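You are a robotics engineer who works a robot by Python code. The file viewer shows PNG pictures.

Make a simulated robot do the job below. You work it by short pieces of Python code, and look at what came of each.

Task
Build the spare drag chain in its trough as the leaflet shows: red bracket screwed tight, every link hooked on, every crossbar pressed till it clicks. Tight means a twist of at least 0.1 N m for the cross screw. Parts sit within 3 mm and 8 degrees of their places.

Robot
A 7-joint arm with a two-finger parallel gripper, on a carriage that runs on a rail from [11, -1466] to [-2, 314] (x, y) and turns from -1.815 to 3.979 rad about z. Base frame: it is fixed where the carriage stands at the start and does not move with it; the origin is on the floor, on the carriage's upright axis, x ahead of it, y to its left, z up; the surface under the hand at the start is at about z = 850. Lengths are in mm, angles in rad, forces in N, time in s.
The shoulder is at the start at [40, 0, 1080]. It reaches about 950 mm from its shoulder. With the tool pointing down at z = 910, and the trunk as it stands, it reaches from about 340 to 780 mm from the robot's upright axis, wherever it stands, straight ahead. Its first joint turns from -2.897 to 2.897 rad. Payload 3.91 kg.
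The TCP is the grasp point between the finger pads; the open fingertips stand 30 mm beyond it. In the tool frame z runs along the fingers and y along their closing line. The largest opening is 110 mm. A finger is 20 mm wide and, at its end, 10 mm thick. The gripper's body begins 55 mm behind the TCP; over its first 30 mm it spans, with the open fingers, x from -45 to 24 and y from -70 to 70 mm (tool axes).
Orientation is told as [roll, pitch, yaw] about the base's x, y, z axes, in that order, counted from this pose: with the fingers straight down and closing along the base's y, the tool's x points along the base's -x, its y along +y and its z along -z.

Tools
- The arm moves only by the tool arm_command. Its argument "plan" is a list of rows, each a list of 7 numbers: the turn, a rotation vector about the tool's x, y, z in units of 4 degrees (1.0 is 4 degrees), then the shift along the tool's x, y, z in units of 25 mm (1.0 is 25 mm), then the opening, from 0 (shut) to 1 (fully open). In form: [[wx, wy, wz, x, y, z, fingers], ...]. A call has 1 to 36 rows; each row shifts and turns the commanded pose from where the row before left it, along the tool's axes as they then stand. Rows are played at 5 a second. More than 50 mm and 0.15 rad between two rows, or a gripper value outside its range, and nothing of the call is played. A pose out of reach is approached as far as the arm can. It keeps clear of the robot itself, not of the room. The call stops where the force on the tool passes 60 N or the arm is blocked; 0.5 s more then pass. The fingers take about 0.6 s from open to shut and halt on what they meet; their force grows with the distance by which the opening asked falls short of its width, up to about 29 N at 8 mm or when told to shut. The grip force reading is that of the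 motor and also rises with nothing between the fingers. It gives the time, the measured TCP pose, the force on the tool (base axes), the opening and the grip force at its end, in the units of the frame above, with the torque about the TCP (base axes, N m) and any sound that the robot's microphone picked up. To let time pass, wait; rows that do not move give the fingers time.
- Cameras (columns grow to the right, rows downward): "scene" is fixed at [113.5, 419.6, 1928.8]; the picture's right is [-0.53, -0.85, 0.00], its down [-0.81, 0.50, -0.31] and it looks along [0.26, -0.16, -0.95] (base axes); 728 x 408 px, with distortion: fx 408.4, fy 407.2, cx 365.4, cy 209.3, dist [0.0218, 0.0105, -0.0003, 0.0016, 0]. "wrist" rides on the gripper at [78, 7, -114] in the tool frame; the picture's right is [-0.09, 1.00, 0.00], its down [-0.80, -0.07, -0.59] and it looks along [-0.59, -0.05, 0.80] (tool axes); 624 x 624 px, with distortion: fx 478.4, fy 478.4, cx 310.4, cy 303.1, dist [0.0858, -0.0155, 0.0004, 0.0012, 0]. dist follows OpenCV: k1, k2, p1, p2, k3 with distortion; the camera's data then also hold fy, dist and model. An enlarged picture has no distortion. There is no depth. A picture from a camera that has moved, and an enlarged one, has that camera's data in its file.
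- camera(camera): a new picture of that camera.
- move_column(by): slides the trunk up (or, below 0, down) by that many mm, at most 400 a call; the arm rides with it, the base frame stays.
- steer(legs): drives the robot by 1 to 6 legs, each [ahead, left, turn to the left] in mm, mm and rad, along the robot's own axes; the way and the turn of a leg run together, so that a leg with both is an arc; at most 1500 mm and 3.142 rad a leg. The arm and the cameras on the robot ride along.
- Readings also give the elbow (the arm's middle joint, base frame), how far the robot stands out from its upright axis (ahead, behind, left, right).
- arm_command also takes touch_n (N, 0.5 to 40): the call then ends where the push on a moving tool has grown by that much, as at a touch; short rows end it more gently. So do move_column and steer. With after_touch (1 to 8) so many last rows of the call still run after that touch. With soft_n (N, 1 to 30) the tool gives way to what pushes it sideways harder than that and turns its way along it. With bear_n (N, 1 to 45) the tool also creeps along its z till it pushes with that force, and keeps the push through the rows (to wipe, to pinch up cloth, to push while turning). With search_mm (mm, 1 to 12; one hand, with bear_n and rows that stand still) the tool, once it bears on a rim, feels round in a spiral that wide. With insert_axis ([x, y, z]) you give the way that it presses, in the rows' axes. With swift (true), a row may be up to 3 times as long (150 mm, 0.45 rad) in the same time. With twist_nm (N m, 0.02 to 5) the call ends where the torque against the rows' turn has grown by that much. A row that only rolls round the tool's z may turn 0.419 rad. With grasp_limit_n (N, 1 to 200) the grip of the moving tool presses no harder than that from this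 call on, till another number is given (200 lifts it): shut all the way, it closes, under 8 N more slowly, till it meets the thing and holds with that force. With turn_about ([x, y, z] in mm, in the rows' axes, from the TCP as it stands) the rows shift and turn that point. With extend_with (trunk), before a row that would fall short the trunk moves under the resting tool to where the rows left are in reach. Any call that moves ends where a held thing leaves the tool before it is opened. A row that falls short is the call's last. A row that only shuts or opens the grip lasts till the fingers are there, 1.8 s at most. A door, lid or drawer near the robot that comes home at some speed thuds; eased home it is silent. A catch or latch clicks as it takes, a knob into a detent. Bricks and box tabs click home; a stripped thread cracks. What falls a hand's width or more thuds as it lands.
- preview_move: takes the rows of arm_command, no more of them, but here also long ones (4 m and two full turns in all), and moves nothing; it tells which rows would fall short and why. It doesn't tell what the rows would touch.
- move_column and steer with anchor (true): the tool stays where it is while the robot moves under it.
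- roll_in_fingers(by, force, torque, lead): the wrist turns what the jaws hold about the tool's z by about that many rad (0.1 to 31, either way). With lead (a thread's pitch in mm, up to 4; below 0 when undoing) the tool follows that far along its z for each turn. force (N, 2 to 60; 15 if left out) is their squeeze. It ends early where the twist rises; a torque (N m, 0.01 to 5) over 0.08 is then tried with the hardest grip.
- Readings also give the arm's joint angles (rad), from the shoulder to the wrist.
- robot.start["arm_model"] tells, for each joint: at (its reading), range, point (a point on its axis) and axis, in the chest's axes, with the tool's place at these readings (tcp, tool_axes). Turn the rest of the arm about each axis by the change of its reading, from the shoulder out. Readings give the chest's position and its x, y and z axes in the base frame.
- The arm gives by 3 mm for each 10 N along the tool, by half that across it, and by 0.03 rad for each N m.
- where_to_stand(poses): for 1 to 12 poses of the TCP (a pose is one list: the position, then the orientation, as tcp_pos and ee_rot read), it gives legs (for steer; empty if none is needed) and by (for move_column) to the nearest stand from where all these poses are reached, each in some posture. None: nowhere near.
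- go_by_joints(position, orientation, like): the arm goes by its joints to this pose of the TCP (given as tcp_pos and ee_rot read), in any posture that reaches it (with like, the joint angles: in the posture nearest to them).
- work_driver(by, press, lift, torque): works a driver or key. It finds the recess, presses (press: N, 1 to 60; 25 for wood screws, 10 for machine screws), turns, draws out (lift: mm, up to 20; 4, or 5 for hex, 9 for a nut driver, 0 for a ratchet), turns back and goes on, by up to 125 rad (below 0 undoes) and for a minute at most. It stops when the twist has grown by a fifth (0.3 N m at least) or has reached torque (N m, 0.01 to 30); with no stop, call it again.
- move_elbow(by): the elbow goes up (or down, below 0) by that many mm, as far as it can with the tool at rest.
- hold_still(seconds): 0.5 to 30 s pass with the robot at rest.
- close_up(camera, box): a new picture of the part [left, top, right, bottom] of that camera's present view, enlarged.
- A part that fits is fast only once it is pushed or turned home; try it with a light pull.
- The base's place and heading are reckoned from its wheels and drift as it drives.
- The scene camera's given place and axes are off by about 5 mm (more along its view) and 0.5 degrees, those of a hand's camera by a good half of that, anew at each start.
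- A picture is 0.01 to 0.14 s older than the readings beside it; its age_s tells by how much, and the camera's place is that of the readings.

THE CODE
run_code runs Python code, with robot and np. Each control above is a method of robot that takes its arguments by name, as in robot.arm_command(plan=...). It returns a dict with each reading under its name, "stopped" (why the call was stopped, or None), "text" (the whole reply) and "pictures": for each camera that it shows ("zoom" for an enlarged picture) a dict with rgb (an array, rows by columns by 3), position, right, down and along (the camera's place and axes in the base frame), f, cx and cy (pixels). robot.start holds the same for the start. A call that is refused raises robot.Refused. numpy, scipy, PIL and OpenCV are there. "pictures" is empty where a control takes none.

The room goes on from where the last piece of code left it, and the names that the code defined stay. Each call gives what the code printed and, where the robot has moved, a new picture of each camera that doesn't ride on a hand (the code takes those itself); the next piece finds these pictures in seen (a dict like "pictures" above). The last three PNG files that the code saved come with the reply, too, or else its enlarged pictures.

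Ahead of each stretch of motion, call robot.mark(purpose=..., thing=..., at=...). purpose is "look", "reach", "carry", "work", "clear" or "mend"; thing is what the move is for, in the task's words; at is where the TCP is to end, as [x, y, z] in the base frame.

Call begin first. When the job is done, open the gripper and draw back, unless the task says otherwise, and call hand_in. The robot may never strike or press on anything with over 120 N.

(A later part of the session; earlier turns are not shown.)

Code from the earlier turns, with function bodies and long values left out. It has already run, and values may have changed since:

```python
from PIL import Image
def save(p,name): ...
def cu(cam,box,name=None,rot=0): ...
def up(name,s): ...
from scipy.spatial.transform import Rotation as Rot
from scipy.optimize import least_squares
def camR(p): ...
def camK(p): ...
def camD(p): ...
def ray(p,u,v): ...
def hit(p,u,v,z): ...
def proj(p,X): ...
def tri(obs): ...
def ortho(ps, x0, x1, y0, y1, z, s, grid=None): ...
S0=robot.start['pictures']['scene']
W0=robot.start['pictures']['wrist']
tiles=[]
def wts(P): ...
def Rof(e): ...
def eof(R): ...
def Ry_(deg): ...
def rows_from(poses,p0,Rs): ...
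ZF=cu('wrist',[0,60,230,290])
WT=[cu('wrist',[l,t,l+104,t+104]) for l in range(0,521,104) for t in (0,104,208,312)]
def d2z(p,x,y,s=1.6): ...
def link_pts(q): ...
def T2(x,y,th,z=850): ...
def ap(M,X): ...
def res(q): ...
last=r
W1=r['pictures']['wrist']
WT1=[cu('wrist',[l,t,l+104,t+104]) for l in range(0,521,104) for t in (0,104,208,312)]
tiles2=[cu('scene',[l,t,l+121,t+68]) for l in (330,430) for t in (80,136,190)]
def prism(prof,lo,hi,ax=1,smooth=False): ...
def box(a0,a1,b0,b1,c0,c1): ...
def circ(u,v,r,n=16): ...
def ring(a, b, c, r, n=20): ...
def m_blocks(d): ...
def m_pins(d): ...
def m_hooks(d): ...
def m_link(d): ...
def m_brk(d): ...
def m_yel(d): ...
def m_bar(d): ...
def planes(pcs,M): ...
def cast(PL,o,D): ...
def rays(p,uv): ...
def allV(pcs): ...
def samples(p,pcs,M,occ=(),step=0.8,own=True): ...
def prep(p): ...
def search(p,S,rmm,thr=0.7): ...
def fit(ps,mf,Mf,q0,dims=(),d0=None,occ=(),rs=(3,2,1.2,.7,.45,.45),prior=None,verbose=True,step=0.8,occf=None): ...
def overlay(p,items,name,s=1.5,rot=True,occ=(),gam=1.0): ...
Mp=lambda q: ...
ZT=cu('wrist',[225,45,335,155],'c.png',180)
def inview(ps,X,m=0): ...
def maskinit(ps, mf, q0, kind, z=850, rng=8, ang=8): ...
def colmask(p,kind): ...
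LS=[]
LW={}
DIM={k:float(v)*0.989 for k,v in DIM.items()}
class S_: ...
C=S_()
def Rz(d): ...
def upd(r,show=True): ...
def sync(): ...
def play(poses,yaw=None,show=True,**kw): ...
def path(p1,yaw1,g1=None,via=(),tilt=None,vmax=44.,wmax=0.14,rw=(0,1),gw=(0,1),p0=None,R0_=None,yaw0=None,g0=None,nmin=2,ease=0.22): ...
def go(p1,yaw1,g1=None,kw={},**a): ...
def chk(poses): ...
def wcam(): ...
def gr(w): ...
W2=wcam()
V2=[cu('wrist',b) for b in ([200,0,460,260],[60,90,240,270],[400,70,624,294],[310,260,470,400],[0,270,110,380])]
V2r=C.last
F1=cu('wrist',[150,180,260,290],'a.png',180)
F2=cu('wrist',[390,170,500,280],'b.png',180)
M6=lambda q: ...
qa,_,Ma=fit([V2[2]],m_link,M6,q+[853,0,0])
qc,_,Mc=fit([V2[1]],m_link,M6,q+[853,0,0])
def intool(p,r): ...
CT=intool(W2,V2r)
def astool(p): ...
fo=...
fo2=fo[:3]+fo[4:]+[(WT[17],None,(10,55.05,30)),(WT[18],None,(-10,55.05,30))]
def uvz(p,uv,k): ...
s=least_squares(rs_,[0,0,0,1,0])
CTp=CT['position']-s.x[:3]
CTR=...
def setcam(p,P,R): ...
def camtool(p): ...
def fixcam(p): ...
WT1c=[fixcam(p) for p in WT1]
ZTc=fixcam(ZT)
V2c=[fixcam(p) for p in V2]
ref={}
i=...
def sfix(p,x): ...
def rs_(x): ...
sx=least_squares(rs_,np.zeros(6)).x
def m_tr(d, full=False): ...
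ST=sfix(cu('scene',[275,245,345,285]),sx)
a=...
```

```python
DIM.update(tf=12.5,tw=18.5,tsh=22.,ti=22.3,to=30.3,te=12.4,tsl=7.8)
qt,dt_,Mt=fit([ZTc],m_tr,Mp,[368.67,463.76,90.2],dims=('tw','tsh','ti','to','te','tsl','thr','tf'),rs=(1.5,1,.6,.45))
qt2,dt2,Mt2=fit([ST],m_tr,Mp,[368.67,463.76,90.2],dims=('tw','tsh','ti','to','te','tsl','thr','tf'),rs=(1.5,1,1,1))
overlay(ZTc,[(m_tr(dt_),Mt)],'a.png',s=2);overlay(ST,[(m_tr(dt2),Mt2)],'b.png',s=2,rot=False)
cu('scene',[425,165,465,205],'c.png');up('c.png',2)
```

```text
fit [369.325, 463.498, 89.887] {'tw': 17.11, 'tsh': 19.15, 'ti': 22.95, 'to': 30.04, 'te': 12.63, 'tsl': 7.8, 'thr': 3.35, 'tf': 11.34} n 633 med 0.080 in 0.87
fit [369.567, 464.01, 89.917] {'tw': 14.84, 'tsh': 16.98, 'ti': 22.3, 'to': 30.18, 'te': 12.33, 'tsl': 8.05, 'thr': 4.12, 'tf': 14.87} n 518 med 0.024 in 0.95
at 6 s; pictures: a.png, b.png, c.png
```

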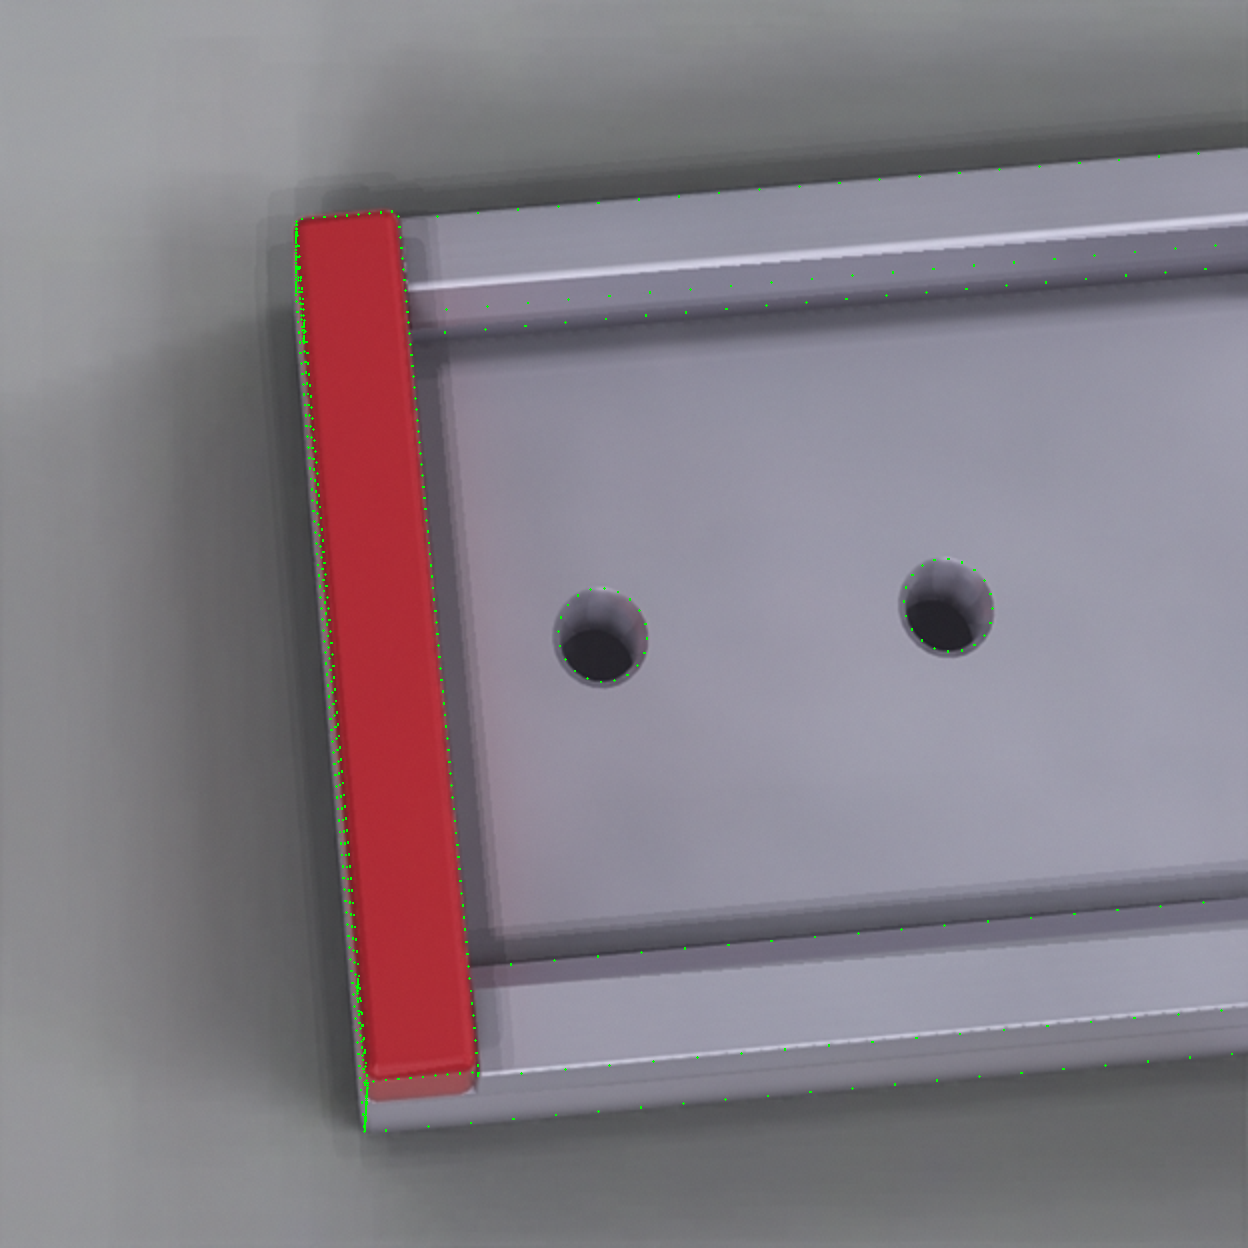

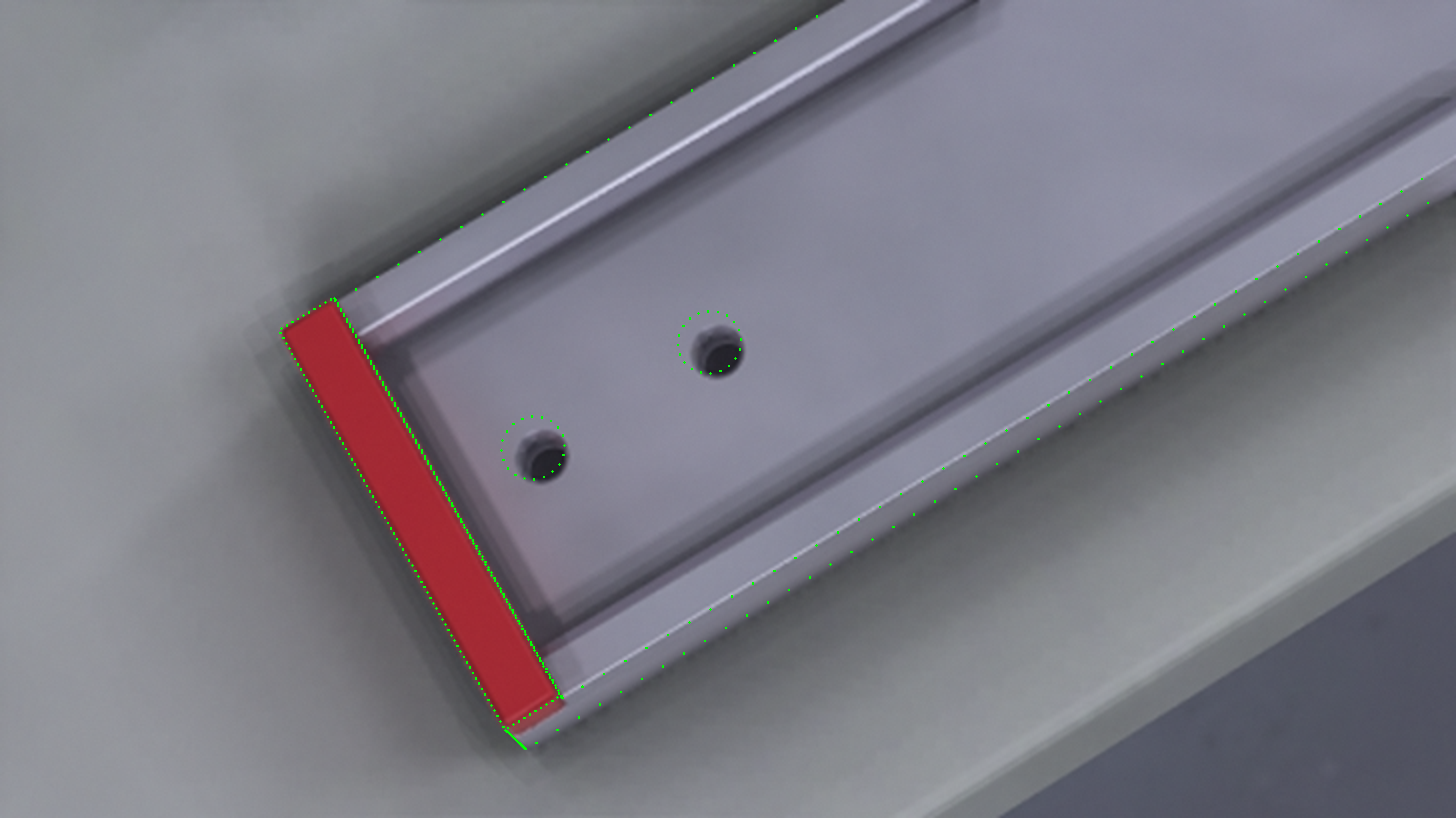

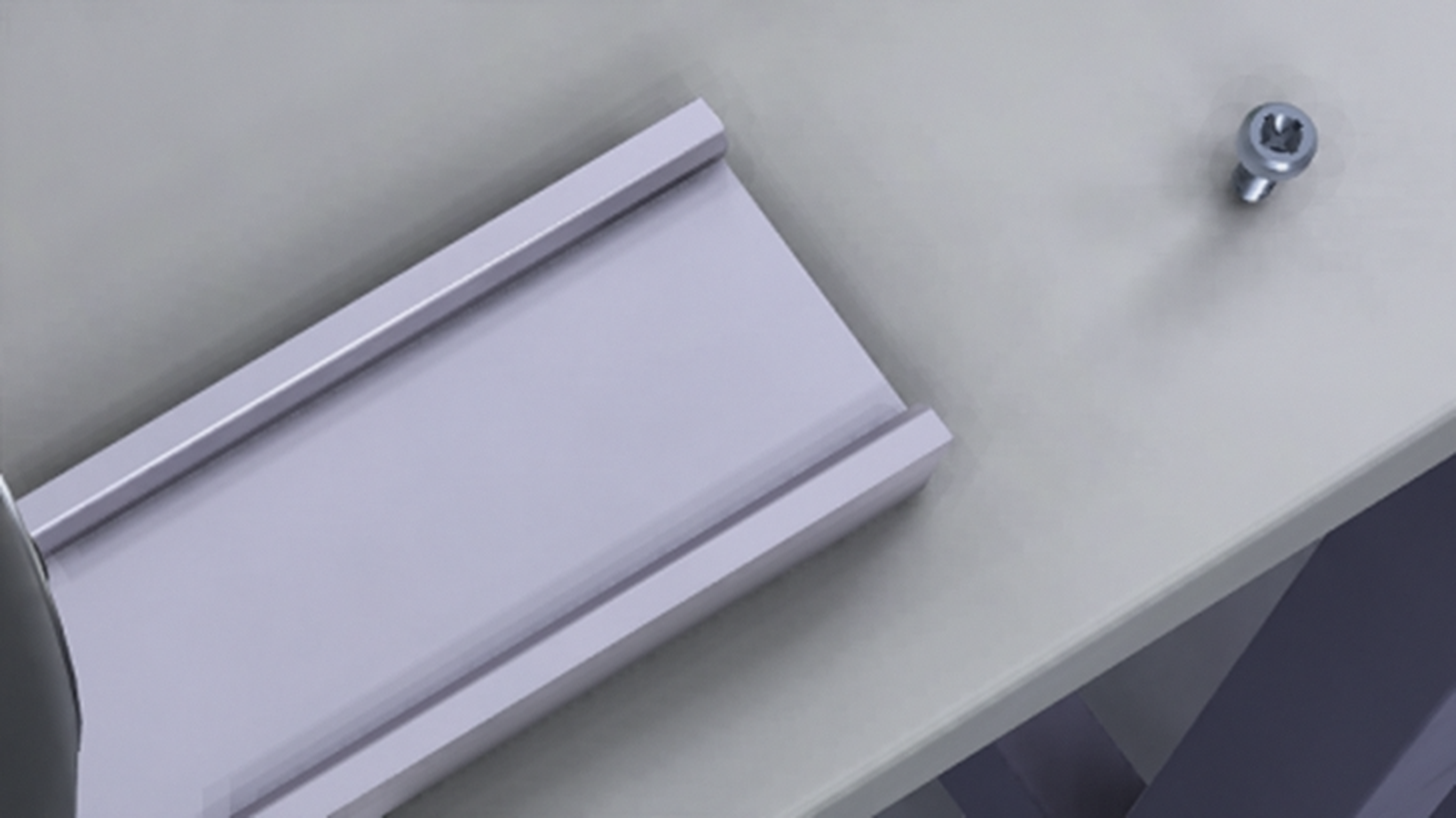

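```python
def wz(box=None):
    p=wcam() if box is None else cu('wrist',[int(round(b)) for b in box])
    return setcam(p,C.p,C.R)
def wzon(X,pad=12):
    uv=proj(setcam(W2,C.p,C.R),np.array(X));lo=uv.min(0)-pad;hi=uv.max(0)+pad;c=(lo+hi)/2;h=min(312,max(52,(hi-lo).max()/2));c=np.clip(c,h,624-h)
    return wz([c[0]-h,c[1]-h,c[0]+h,c[1]+h])
def toolM(P=None,R=None):
    M=np.eye(4);M[:3,:3]=C.R if R is None else R;M[:3,3]=C.p if P is None else P;return M
def fingers(w=None):
    w=(C.last['width'] if w is None else w)/2;o=[]
    for s in(1,-1):
        o.append(box(-10.5,10.5,s*(w+.2),s*(w+11),-60,30.2));o.append(box(-10.5,10.5,s*(w+.2),s*(w+17),-60,16));o.append(box(-11,11,s*(w+.2),s*(w+19),-60,-5))
    o.append(box(-45,24.5,-75,75,-90,-54));return planes(o,toolM())
Z=setcam(V2[0],C.p,C.R)
qb,_,Mb=fit([Z],m_brk,M6,[535,273,-91.6,850,0,0],occ=fingers());
tgt=ap(Mb,[1,0,0]);tgt[2]=qb[3]+41;yaw=qb[2]+180;print(tgt,yaw)
robot.mark(purpose='reach',thing='red bracket',at=tgt.tolist())
pl=path(tgt,yaw,gr(54),via=[tgt+[0,0,35]],vmax=18,gw=(0,.45));print(len(pl))
r=play(pl,yaw)
Z=wz([190,90,420,320]);qb2,_,Mb2=fit([Z],m_brk,M6,qb,occ=fingers());overlay(Z,[(m_brk(DIM),Mb2)],'a.png',occ=fingers())
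print(np.linalg.inv(toolM())@Mb2)
```

```text
fit [535.816, 272.985, -91.831, 850.268, 0.294, 0.024] {} n 873 med 0.076 in 0.78
[535.78 271.99 891.27] 88.1694778842128
4
t 6.9 tcp [536.1, 272.9, 889.3] rot [ 0.29  0.06 88.18] err [ 0.3  0.9 -2. ] F [0.2, 0.4, -0.2] T [0.02, -0.01, -0.04] w 53.9 gf 0.0 q [ 0.03  0.64 -0.09  1.87  0.08  0.64 -1.7 ] ["joints allow a turn about the tool's z of: [5.585, -2.269]"]
Traceback (most recent call last):
  File "code22", line 21, in <module>
    Z=wz([190,90,420,320]);qb2,_,Mb2=fit([Z],m_brk,M6,qb,occ=fingers());overlay(Z,[(m_brk(DIM),Mb2)],'a.png',occ=fingers())
                                     ~~~^^^^^^^^^^^^^^^^^^^^^^^^^^^^^^^
  File "code13", line 127, in fit
    e=f(x,True);pcs,M,dd=un(x)
  File "code13", line 125, in f
    return np.concatenate(o)
           ~~~~~~~~~~~~~~^^^
ValueError: need at least one array to concatenate
at 7 s; pictures: scene, 151_zoom.png
```

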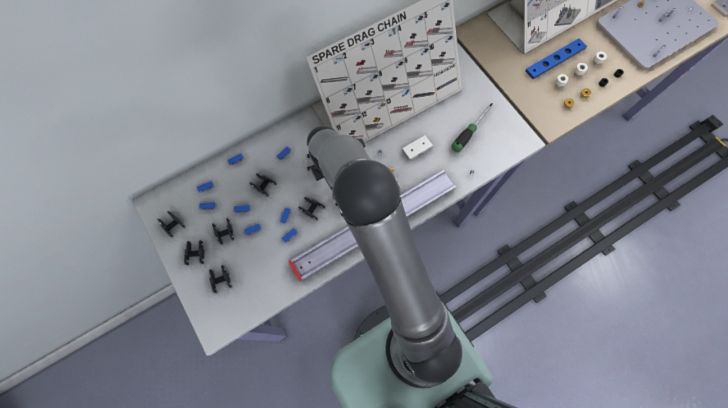

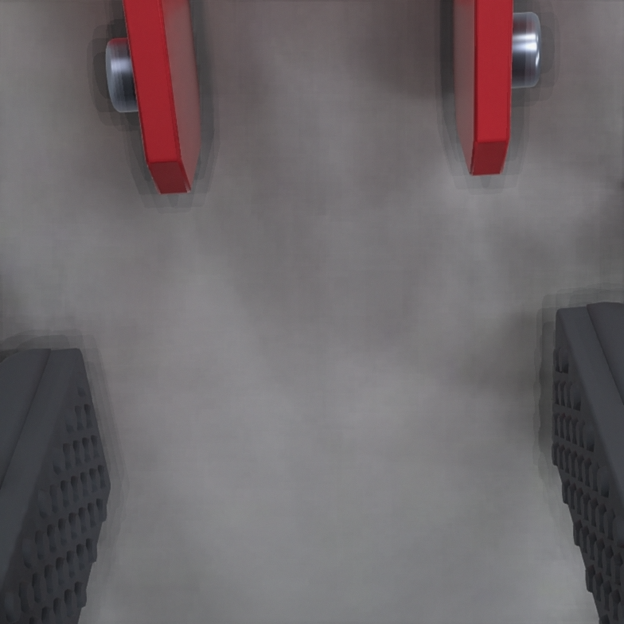

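```python
Wf=wz();overlay(Wf,[(m_brk(DIM),Mb),(m_link(DIM),Ma),(m_link(DIM),Mc)],'a.png',s=2)
print({k:v for k,v in Z.items() if k not in('rgb','lg')}); print(robot.camera(camera='wrist')['pictures']['wrist']['position'],C.p,C.last['text'])
cu('scene',[280,140,400,208],'b.png');up('b.png',2)
```

```text
{'position': array([ 526.16,  195.73, 1000.28]), 'right': array([-0.99,  0.12,  0.  ]), 'down': array([0.1 , 0.8 , 0.59]), 'along': array([ 0.07,  0.59, -0.8 ]), 'f': 1304.0, 'cx': 326.7, 'cy': 574.9, 'age_s': 0.043}
[ 527.7  194.  1003.4] [535.78 271.99 891.27] time_s: 6.9
tcp_pos: [536.1, 272.9, 889.3]
ee_rot: [0.005, 0.001, 1.539]
ft_force: [0.2, 0.4, -0.2]
torque: [0.02, -0.01, -0.04]
width: 53.9
gripper_force: 0.0
joint angles: [0.026, 0.642, -0.087, 1.868, 0.084, 0.637, -1.698]
elbow: [291.7, 308.1, 1361.7]
joints allow a turn about the tool's z of: [5.585, -2.269]
trunk travel left (down, up): [-525.0, 65.0]
robot x, y, heading: [-1.2, 314.9, 0.006]
stands out: [595.0, 209.0, 273.0, 1994.0]
chest position: [-3.3, 317.9, 1079.1]
chest axes: [[1.0, 0.0049, -0.0001], [-0.0049, 1.0, 0.0], [0.0001, 0.0, 1.0]]
at 7 s; pictures: a.png, b.png
```

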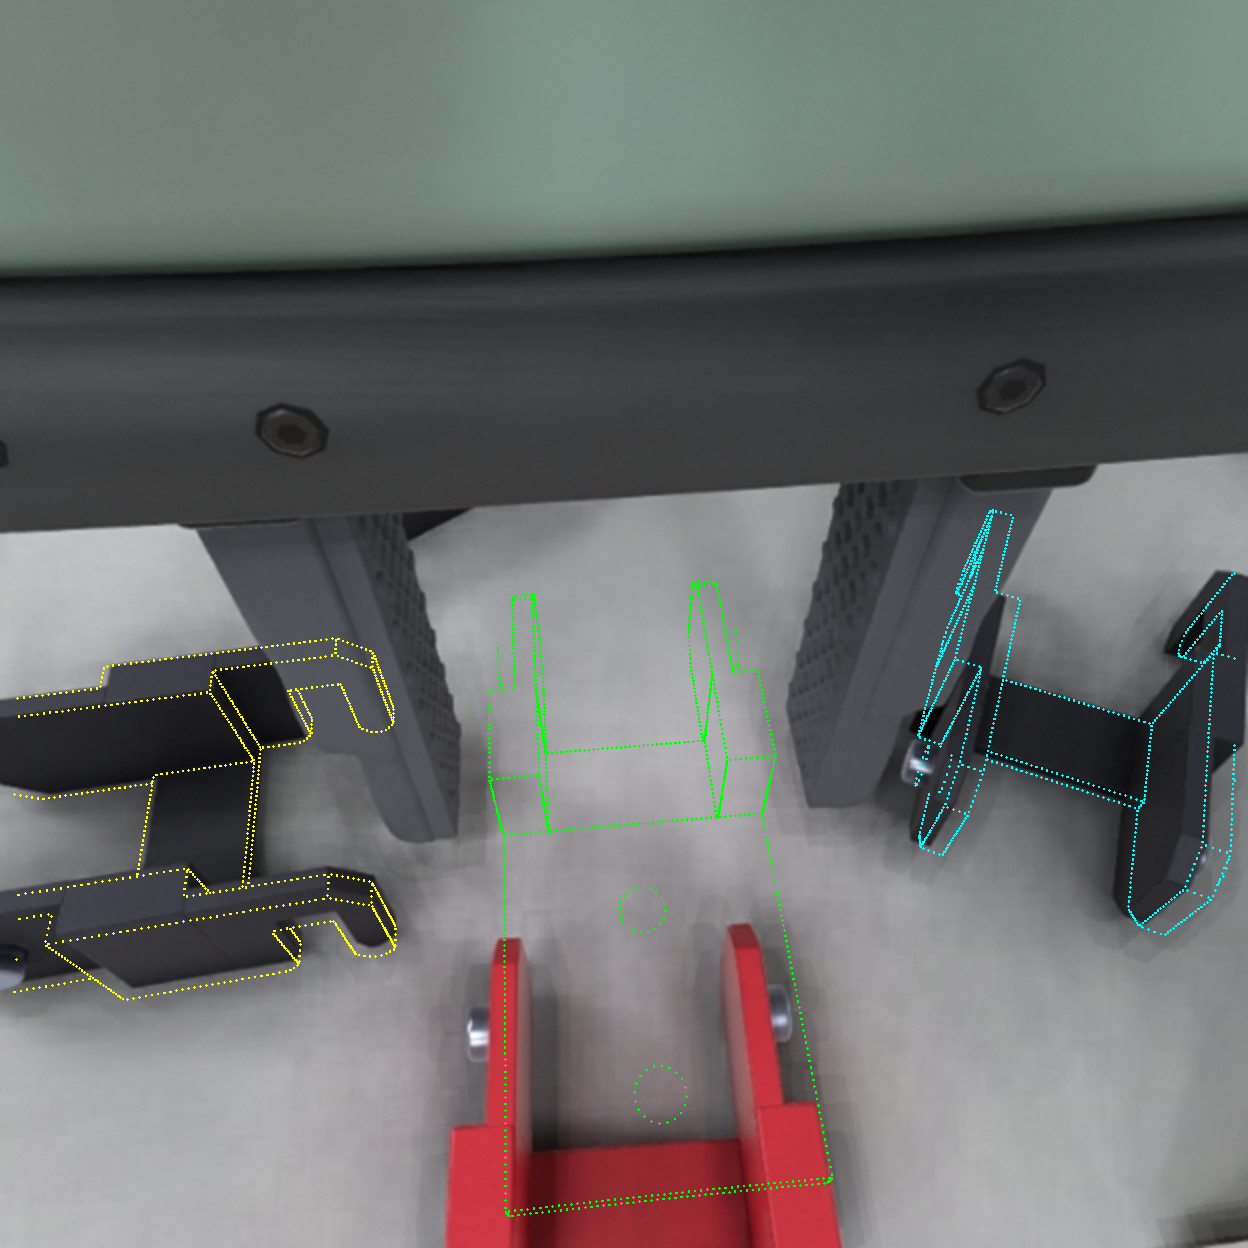

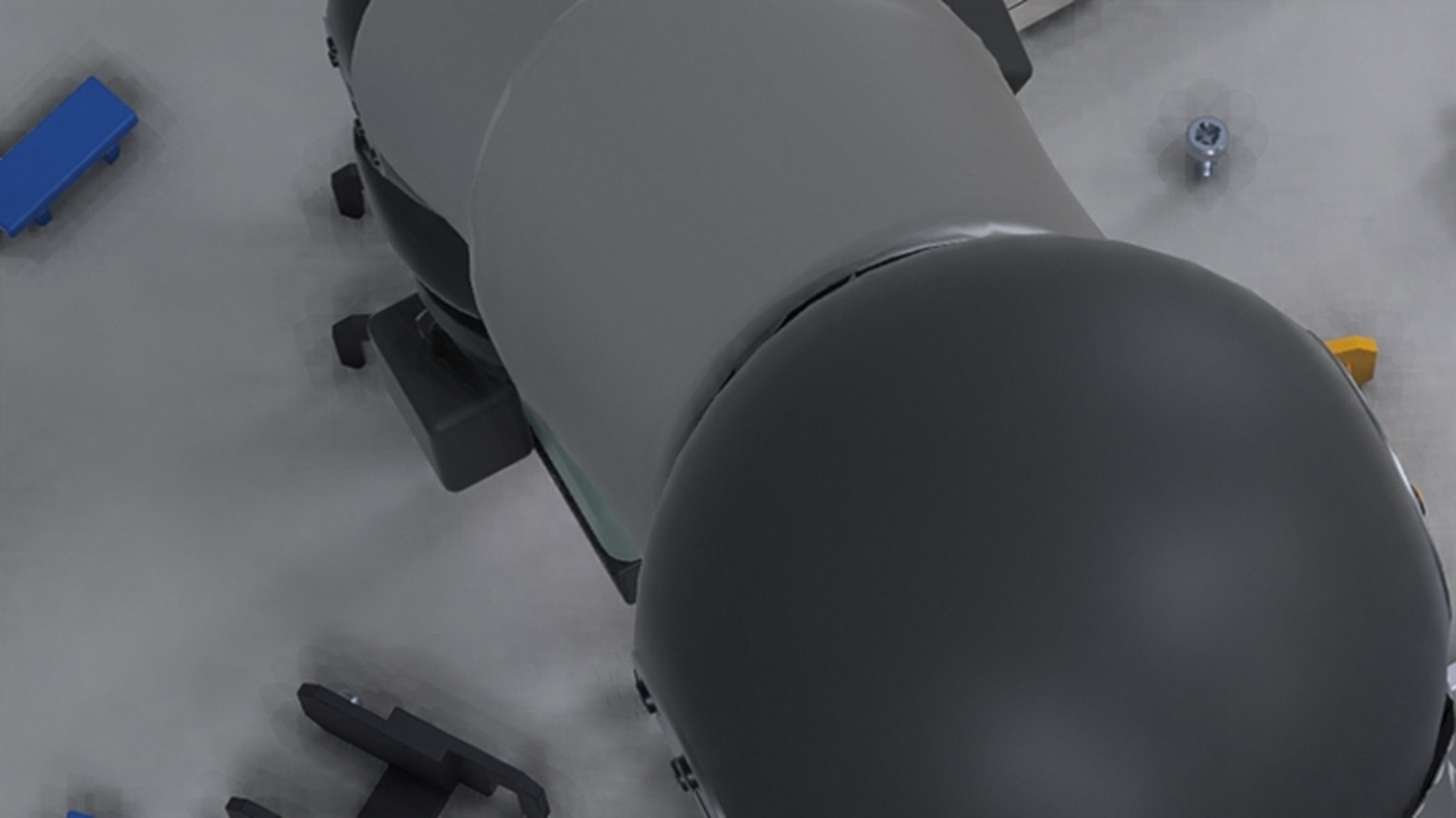

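```python
Z=wz([170,0,450,280])
q=maskinit([Z],m_brk,[534,216,-91.6],'r',rng=10);qb2,_,Mb2=fit([Z],m_brk,M6,q+[850,0,0],occ=fingers());overlay(Z,[(m_brk(DIM),Mb2)],'a.png',occ=fingers())
fit([Wf],m_link,M6,[464.5,272,2,850,0,0],occ=fingers());fit([Wf],m_link,M6,[608,274.5,61,850,0,0],occ=fingers())
print(np.linalg.inv(toolM())@Mb2)
Sn=robot.camera(camera='scene')['pictures']['scene']
ortho([sfix(Sn,sx)],300,800,-300,800,850,1.4,50).save('b.png')
```

```text
fit [529.582, 211.151, -93.5, 851.738, 0.336, 0.486] {} n 449 med 0.086 in 0.92
fit [465.533, 271.542, 2.109, 851.523, 0.2, -0.552] {} n 568 med 0.097 in 0.68
fit [609.257, 274.831, 61.064, 852.301, 0.15, -0.253] {} n 506 med 0.087 in 0.76
[[ 1.    0.03  0.01 61.  ]
 [ 0.03 -1.    0.01  4.26]
 [ 0.01 -0.01 -1.   39.53]
 [ 0.    0.    0.    1.  ]]
at 7 s; pictures: a.png, b.png
```

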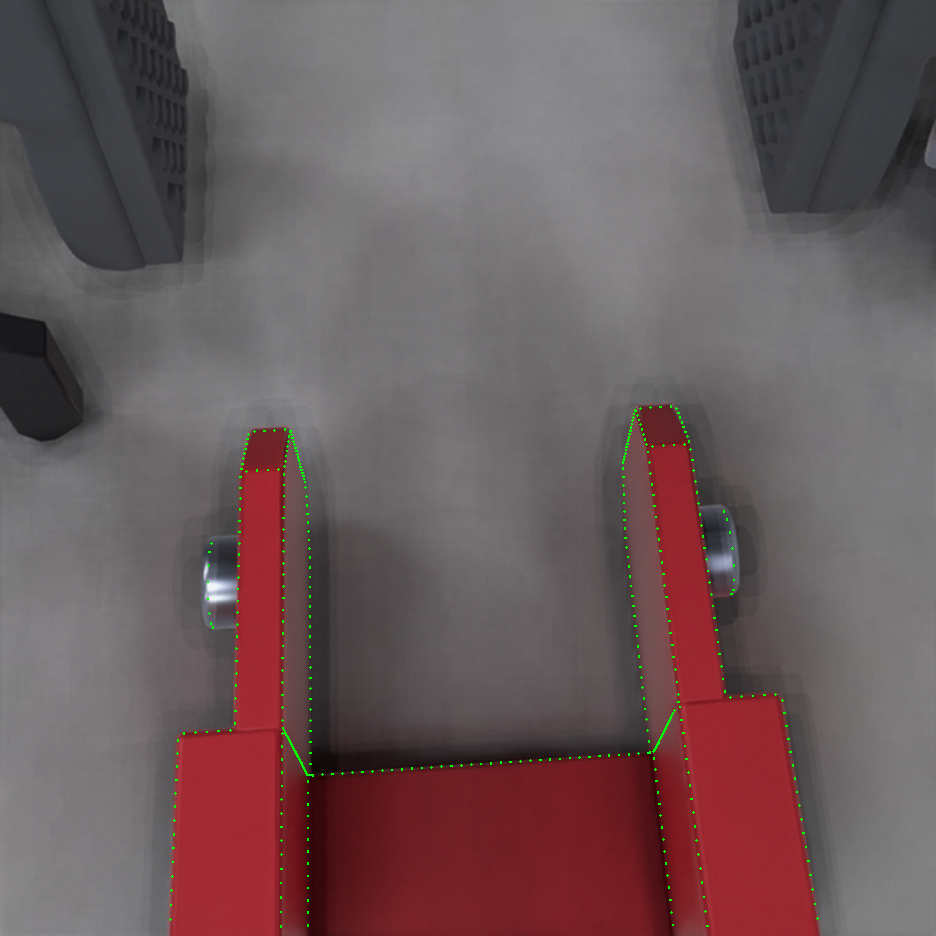

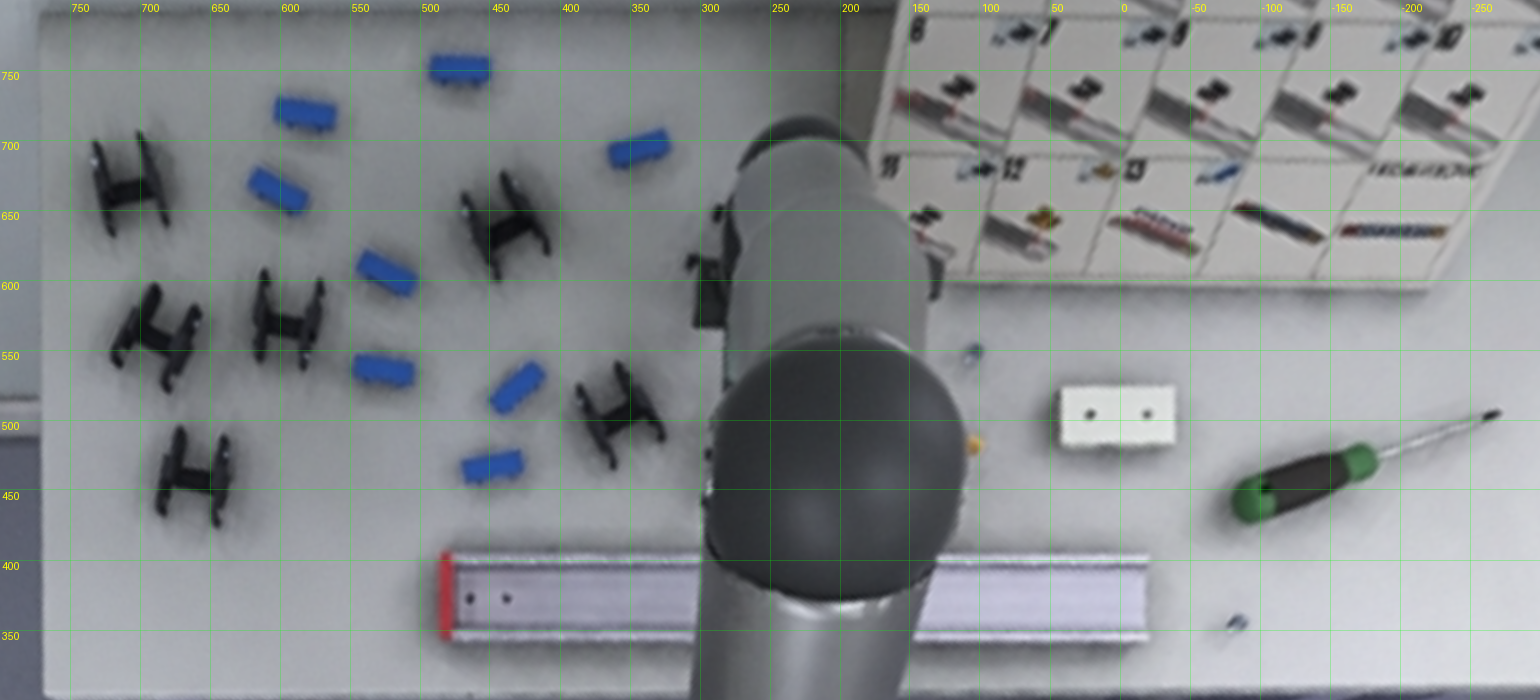

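```python
Sc=sfix(S0,sx);d=ray(Sc,307,55);o=Sc['position'];print('leaflet top',o+d*(200-o[1])/d[1], 'bottom',hit(Sc,344,153,850))
tgt=ap(Mb2,[1,0,0]);tgt[2]=qb2[3]+41;yaw=qb2[2]+180;print(tgt,yaw)
robot.mark(purpose='reach',thing='red bracket (it has shifted)',at=tgt.tolist())
pl=path(tgt,yaw,gr(55),via=[C.p+[0,0,28],tgt+[0,0,28]],vmax=17);print(np.array([p[0] for p in pl]))
r=play(pl,yaw)
Z=wz([170,40,450,320]);qb3,_,Mb3=fit([Z],m_brk,M6,qb2,occ=fingers());overlay(Z,[(m_brk(DIM),Mb3)],'a.png',occ=fingers())
print(np.linalg.inv(toolM())@Mb3)
```

```text
leaflet top [ 723.9   200.   1146.37] bottom [599.27 194.23 850.  ]
[529.52 210.15 892.74] 86.49996789246126
[[535.73 271.48 897.95]
 [535.02 264.45 912.27]
 [533.52 249.61 919.18]
 [531.84 233.1  919.65]
 [530.31 217.92 913.59]
 [529.57 210.66 899.42]
 [529.52 210.15 892.74]]
t 8.6 tcp [529.0, 211.3, 893.1] rot [ 0.06  0.   86.57] err [-0.5  1.1  0.4] F [0.4, 0.5, -0.2] T [0.01, 0.02, -0.03] w 53.9 gf 0.1 q [ 0.15  0.64 -0.08  1.86  0.08  0.65 -1.79] ["joints allow a turn about the tool's z of: [5.585, -2.094]"]
fit [529.201, 211.04, -93.689, 849.655, 0.26, -0.624] {} n 713 med 0.079 in 0.87
[[ 1.    0.   -0.01 -0.87]
 [ 0.   -1.    0.    0.37]
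 [-0.01 -0.   -1.   43.08]
 [ 0.    0.    0.    1.  ]]
at 9 s; pictures: scene, a.png
```

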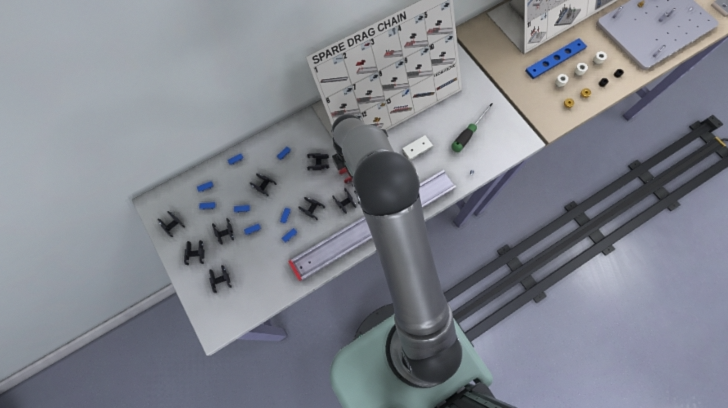

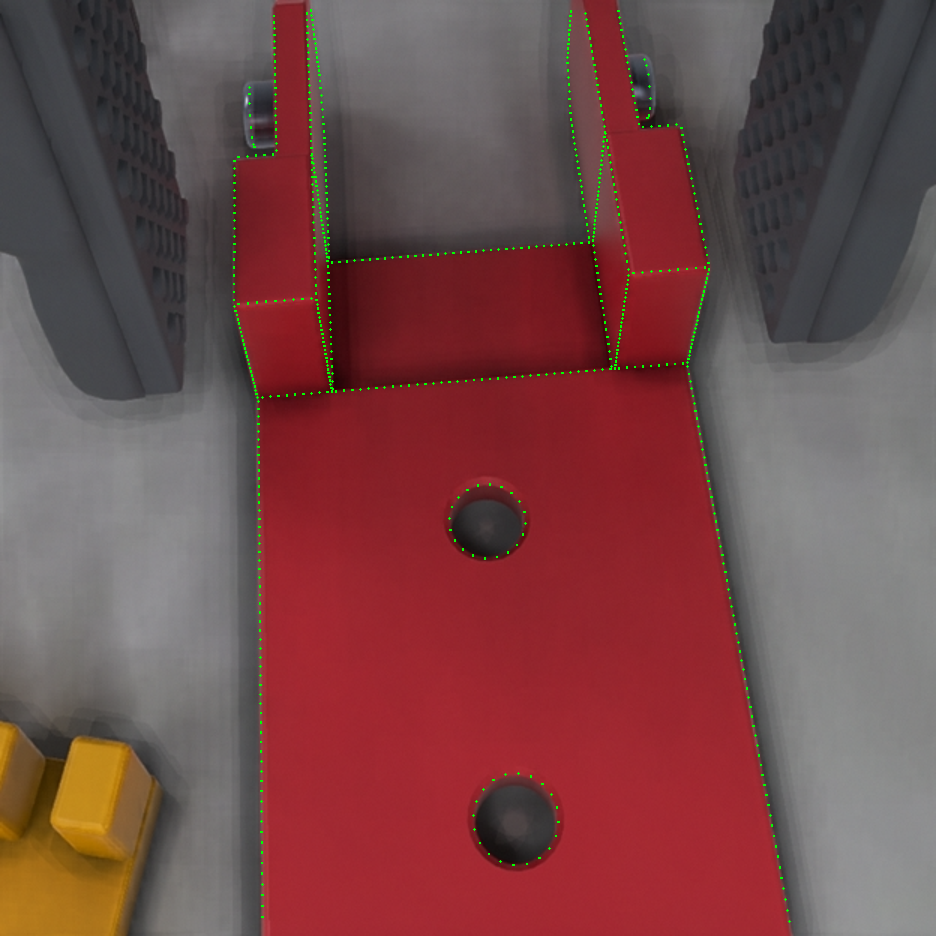

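```python
robot.mark(purpose='carry',thing='red bracket',at=[369.3,414.5,903])
r=play([(C.p,C.R,0.)])
tgt=np.array([369.3,413.5,921])
pl=path(tgt,-90.1,via=[C.p+[0,0,75],tgt+[0,0,55]],rw=(.12,.9));print(len(pl));chk(pl)
r=play(pl,-90.1)
Wf=wz();Image.fromarray(Wf['rgb']).rotate(180).resize((1000,1000)).save('a.png')
Z=wz([170,0,450,280])
Mh=lambda q:toolM()@np.block([[Rot.from_euler('xyz',[q[4],q[5],q[2]],degrees=True).as_matrix()@np.diag([1.,-1,-1]),np.array([[q[0]],[q[1]],[q[3]]])],[np.zeros((1,3)),np.ones((1,1))]])
qh,_,Mhh=fit([Z],m_brk,Mh,[-.9,0,0,43,0,0],occ=fingers());overlay(Z,[(m_brk(DIM),Mhh)],'b.png',occ=fingers(),s=2)
```

```text
t 9.6 tcp [528.9, 211.4, 893.0] rot [ 0.06  0.11 86.57] err [-0.6  1.2  0.3] F [-0.2, 0.7, 0.8] T [0.03, 0.03, -0.01] w 41.8 gf 29.0 q [ 0.15  0.64 -0.08  1.86  0.08  0.65 -1.79] ['mean force: [-0.13, 0.35, -0.1]', "joints allow a turn about the tool's z of: [5.585, -2.094]"]
26
every row is in reach
t 15.4 tcp [368.0, 414.8, 920.1] rot [ -0.06  -0.23 -89.9 ] err [-1.3  1.3 -0.9] F [-1.4, 1.1, -0.4] T [-0.02, 0.02, -0.02] w 41.8 gf 29.5 q [-0.9   0.39 -0.69  2.37  0.5   0.52  1.38] ["joints allow a turn about the tool's z of: [2.269, -5.934]"]
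fit [0.024, 0.028, -0.036, 41.775, -2.178, 2.352] {} n 447 med 0.076 in 0.75
at 15 s; pictures: scene, a.png, b.png
```

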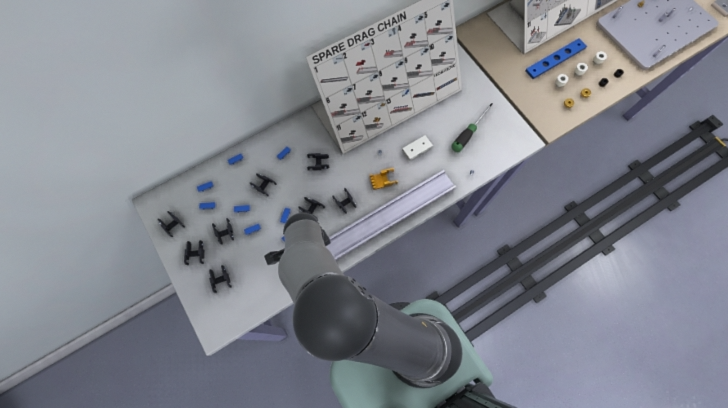

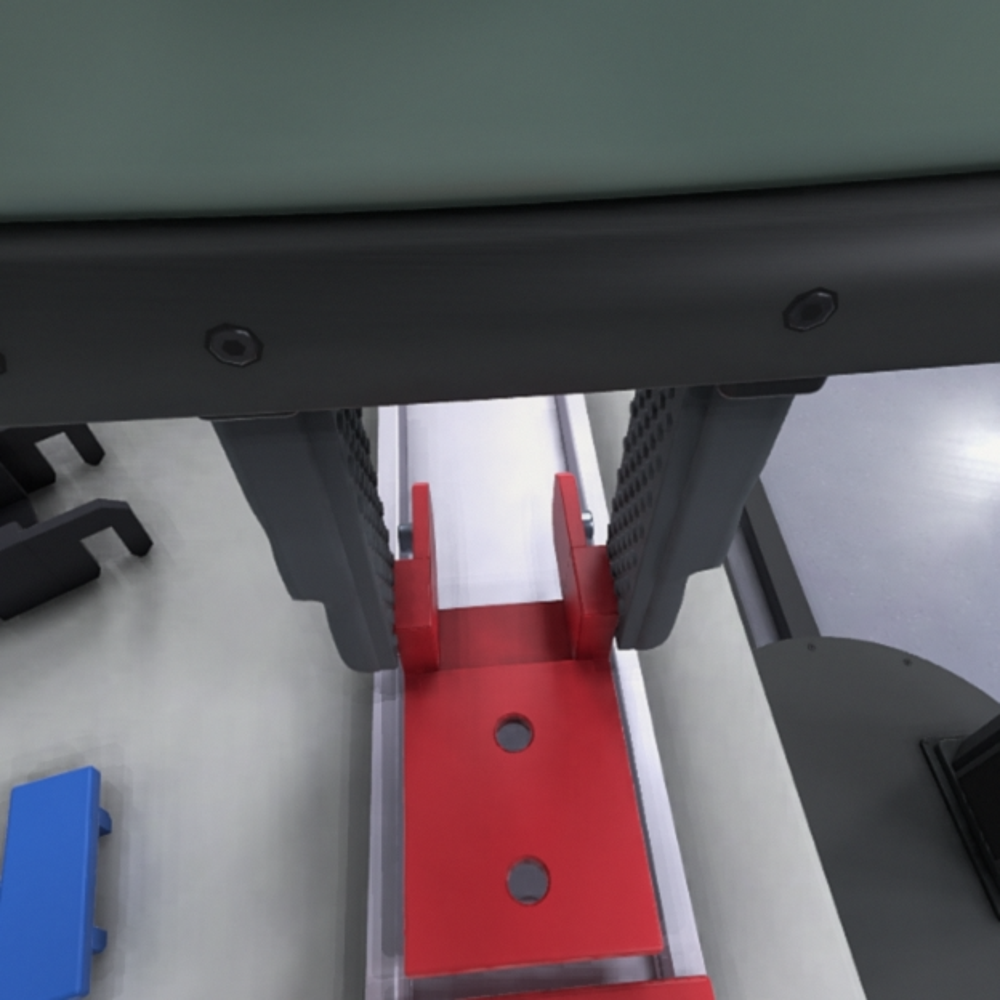

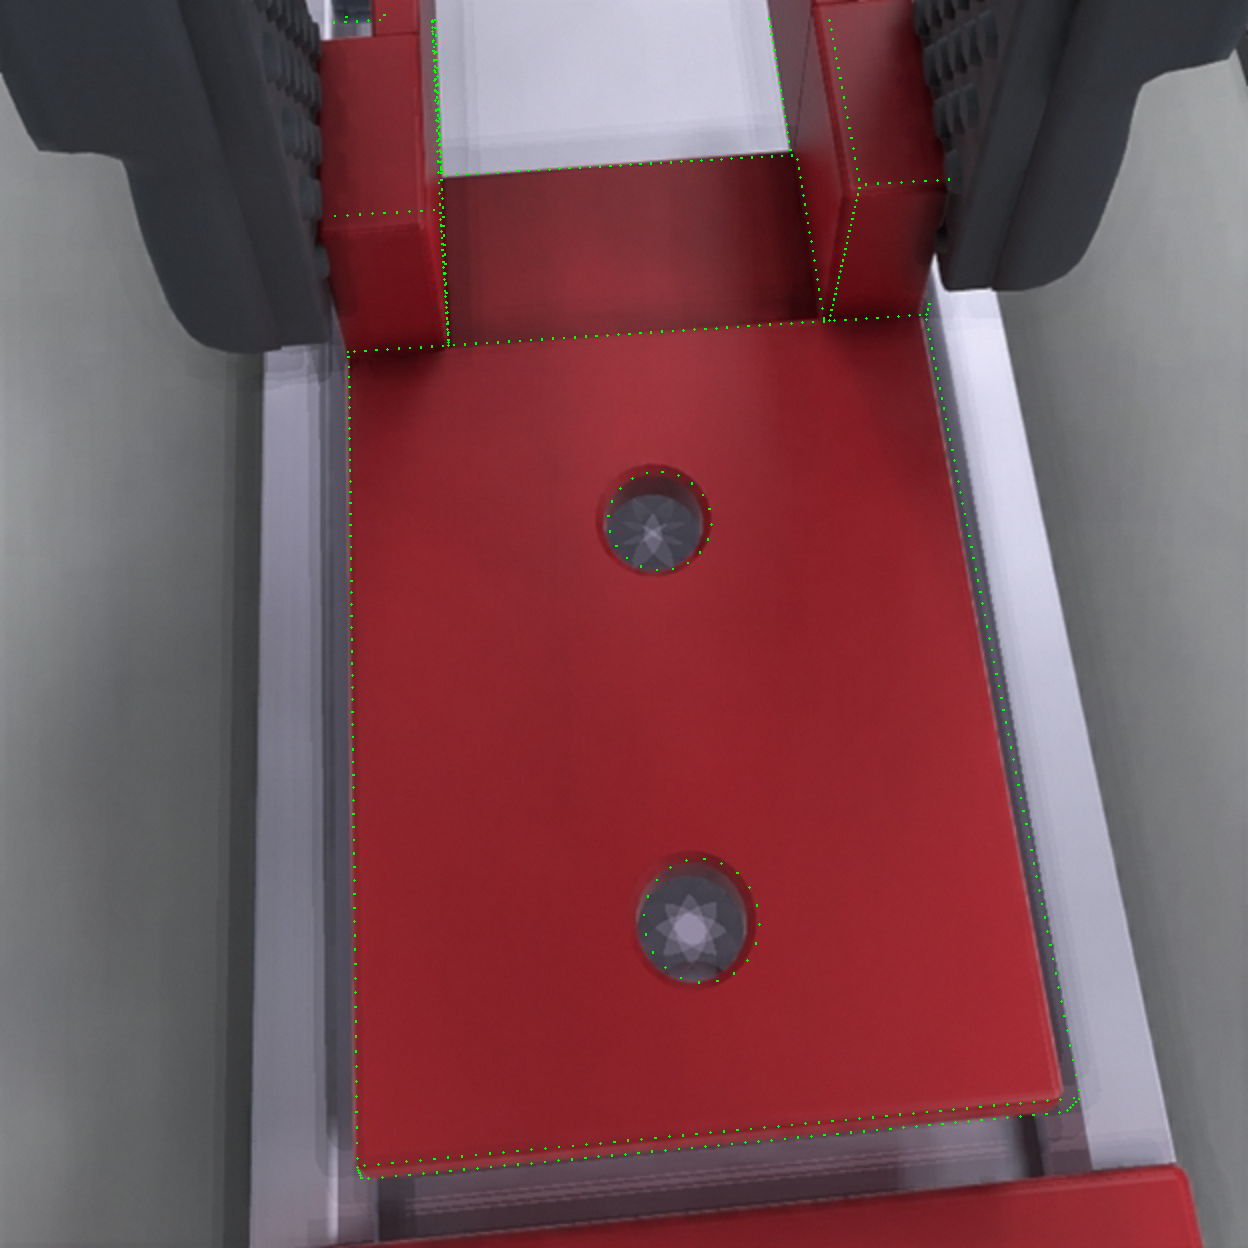

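```python
Z2=wz([180,130,440,390])
qh,_,Mhh=fit([Z,Z2],m_brk,Mh,[-.9,0,0,43,0,0],occ=fingers(),rs=(1,.7,.45,.3),prior=[0,0,0,0,.3,.3])
DIM.update(tf=10.,tw=17.,tsh=19.,ti=22.2,to=30.1,te=12.4,tsl=7.9,tc=2.5,tcz=2.5,thr=3.6)
def m_tr(d):
    L=-d['tL'];e=d['te'];o=[box(L,e+d['tsl'],-d['to'],d['to'],0,d['tf']),box(e,e+d['tsl'],-d['to'],d['to'],d['tf'],d['tsh']),ring(0,0,d['tf'],d['thr']),ring(-26,0,d['tf'],d['thr'])]
    for s in(1,-1):
        pr=[(s*d['ti'],d['tf']),(s*d['ti'],d['tw']-d['tcz']),(s*(d['ti']+d['tc']),d['tw']),(s*d['to'],d['tw']),(s*d['to'],d['tf'])]
        for a0,a1 in((-90,e),(-220,-90),(-350,-220),(L,-350)): o.append(prism(pr,a0,a1,ax=0))
    return o
occ=fingers()+planes(m_brk(DIM),Mhh)
qt,dt_,Mt=fit([Z,Z2],m_tr,M6,[369.3,462.5,89.9,850.5,0,0],occ=occ,rs=(3,2,1,.6,.4),prior=[0,0,0,0.05,3,3])
overlay(Z,[(m_brk(DIM),Mhh),(m_tr(DIM),Mt)],'a.png',occ=fingers(),s=2);overlay(Z2,[(m_brk(DIM),Mhh),(m_tr(DIM),Mt)],'b.png',occ=fingers(),s=2)
qt1,dt1,Mt1=fit([ZTc],m_tr,Mp,[369.3,463.5,89.9],dims=('tw','tsh','ti','to','te','tsl','thr','tf','tc','tcz'),rs=(.6,.6,.45));overlay(ZTc,[(m_tr(dt1),Mt1)],'c.png',s=2)
print(np.linalg.inv(Mt)@Mhh)
```

```text
fit [-0.859, 0.052, 0.21, 43.292, 0.281, 0.507] {} n 1216 med 0.057 in 0.89
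fit [370.167, 463.74, 89.625, 852.887, -5.031, -0.021] {} n 792 med 0.047 in 0.83
fit [369.405, 463.504, 89.913] {'tw': 16.73, 'tsh': 18.86, 'ti': 22.46, 'to': 30.08, 'te': 12.61, 'tsl': 7.72, 'thr': 3.54, 'tf': 9.96, 'tc': 2.0, 'tcz': 2.88} n 988 med 0.025 in 0.81
[[  1.    -0.    -0.01 -51.09]
 [  0.     1.    -0.09  -1.7 ]
 [  0.01   0.09   1.    24.79]
 [  0.     0.     0.     1.  ]]
at 15 s; pictures: a.png, b.png, c.png
```

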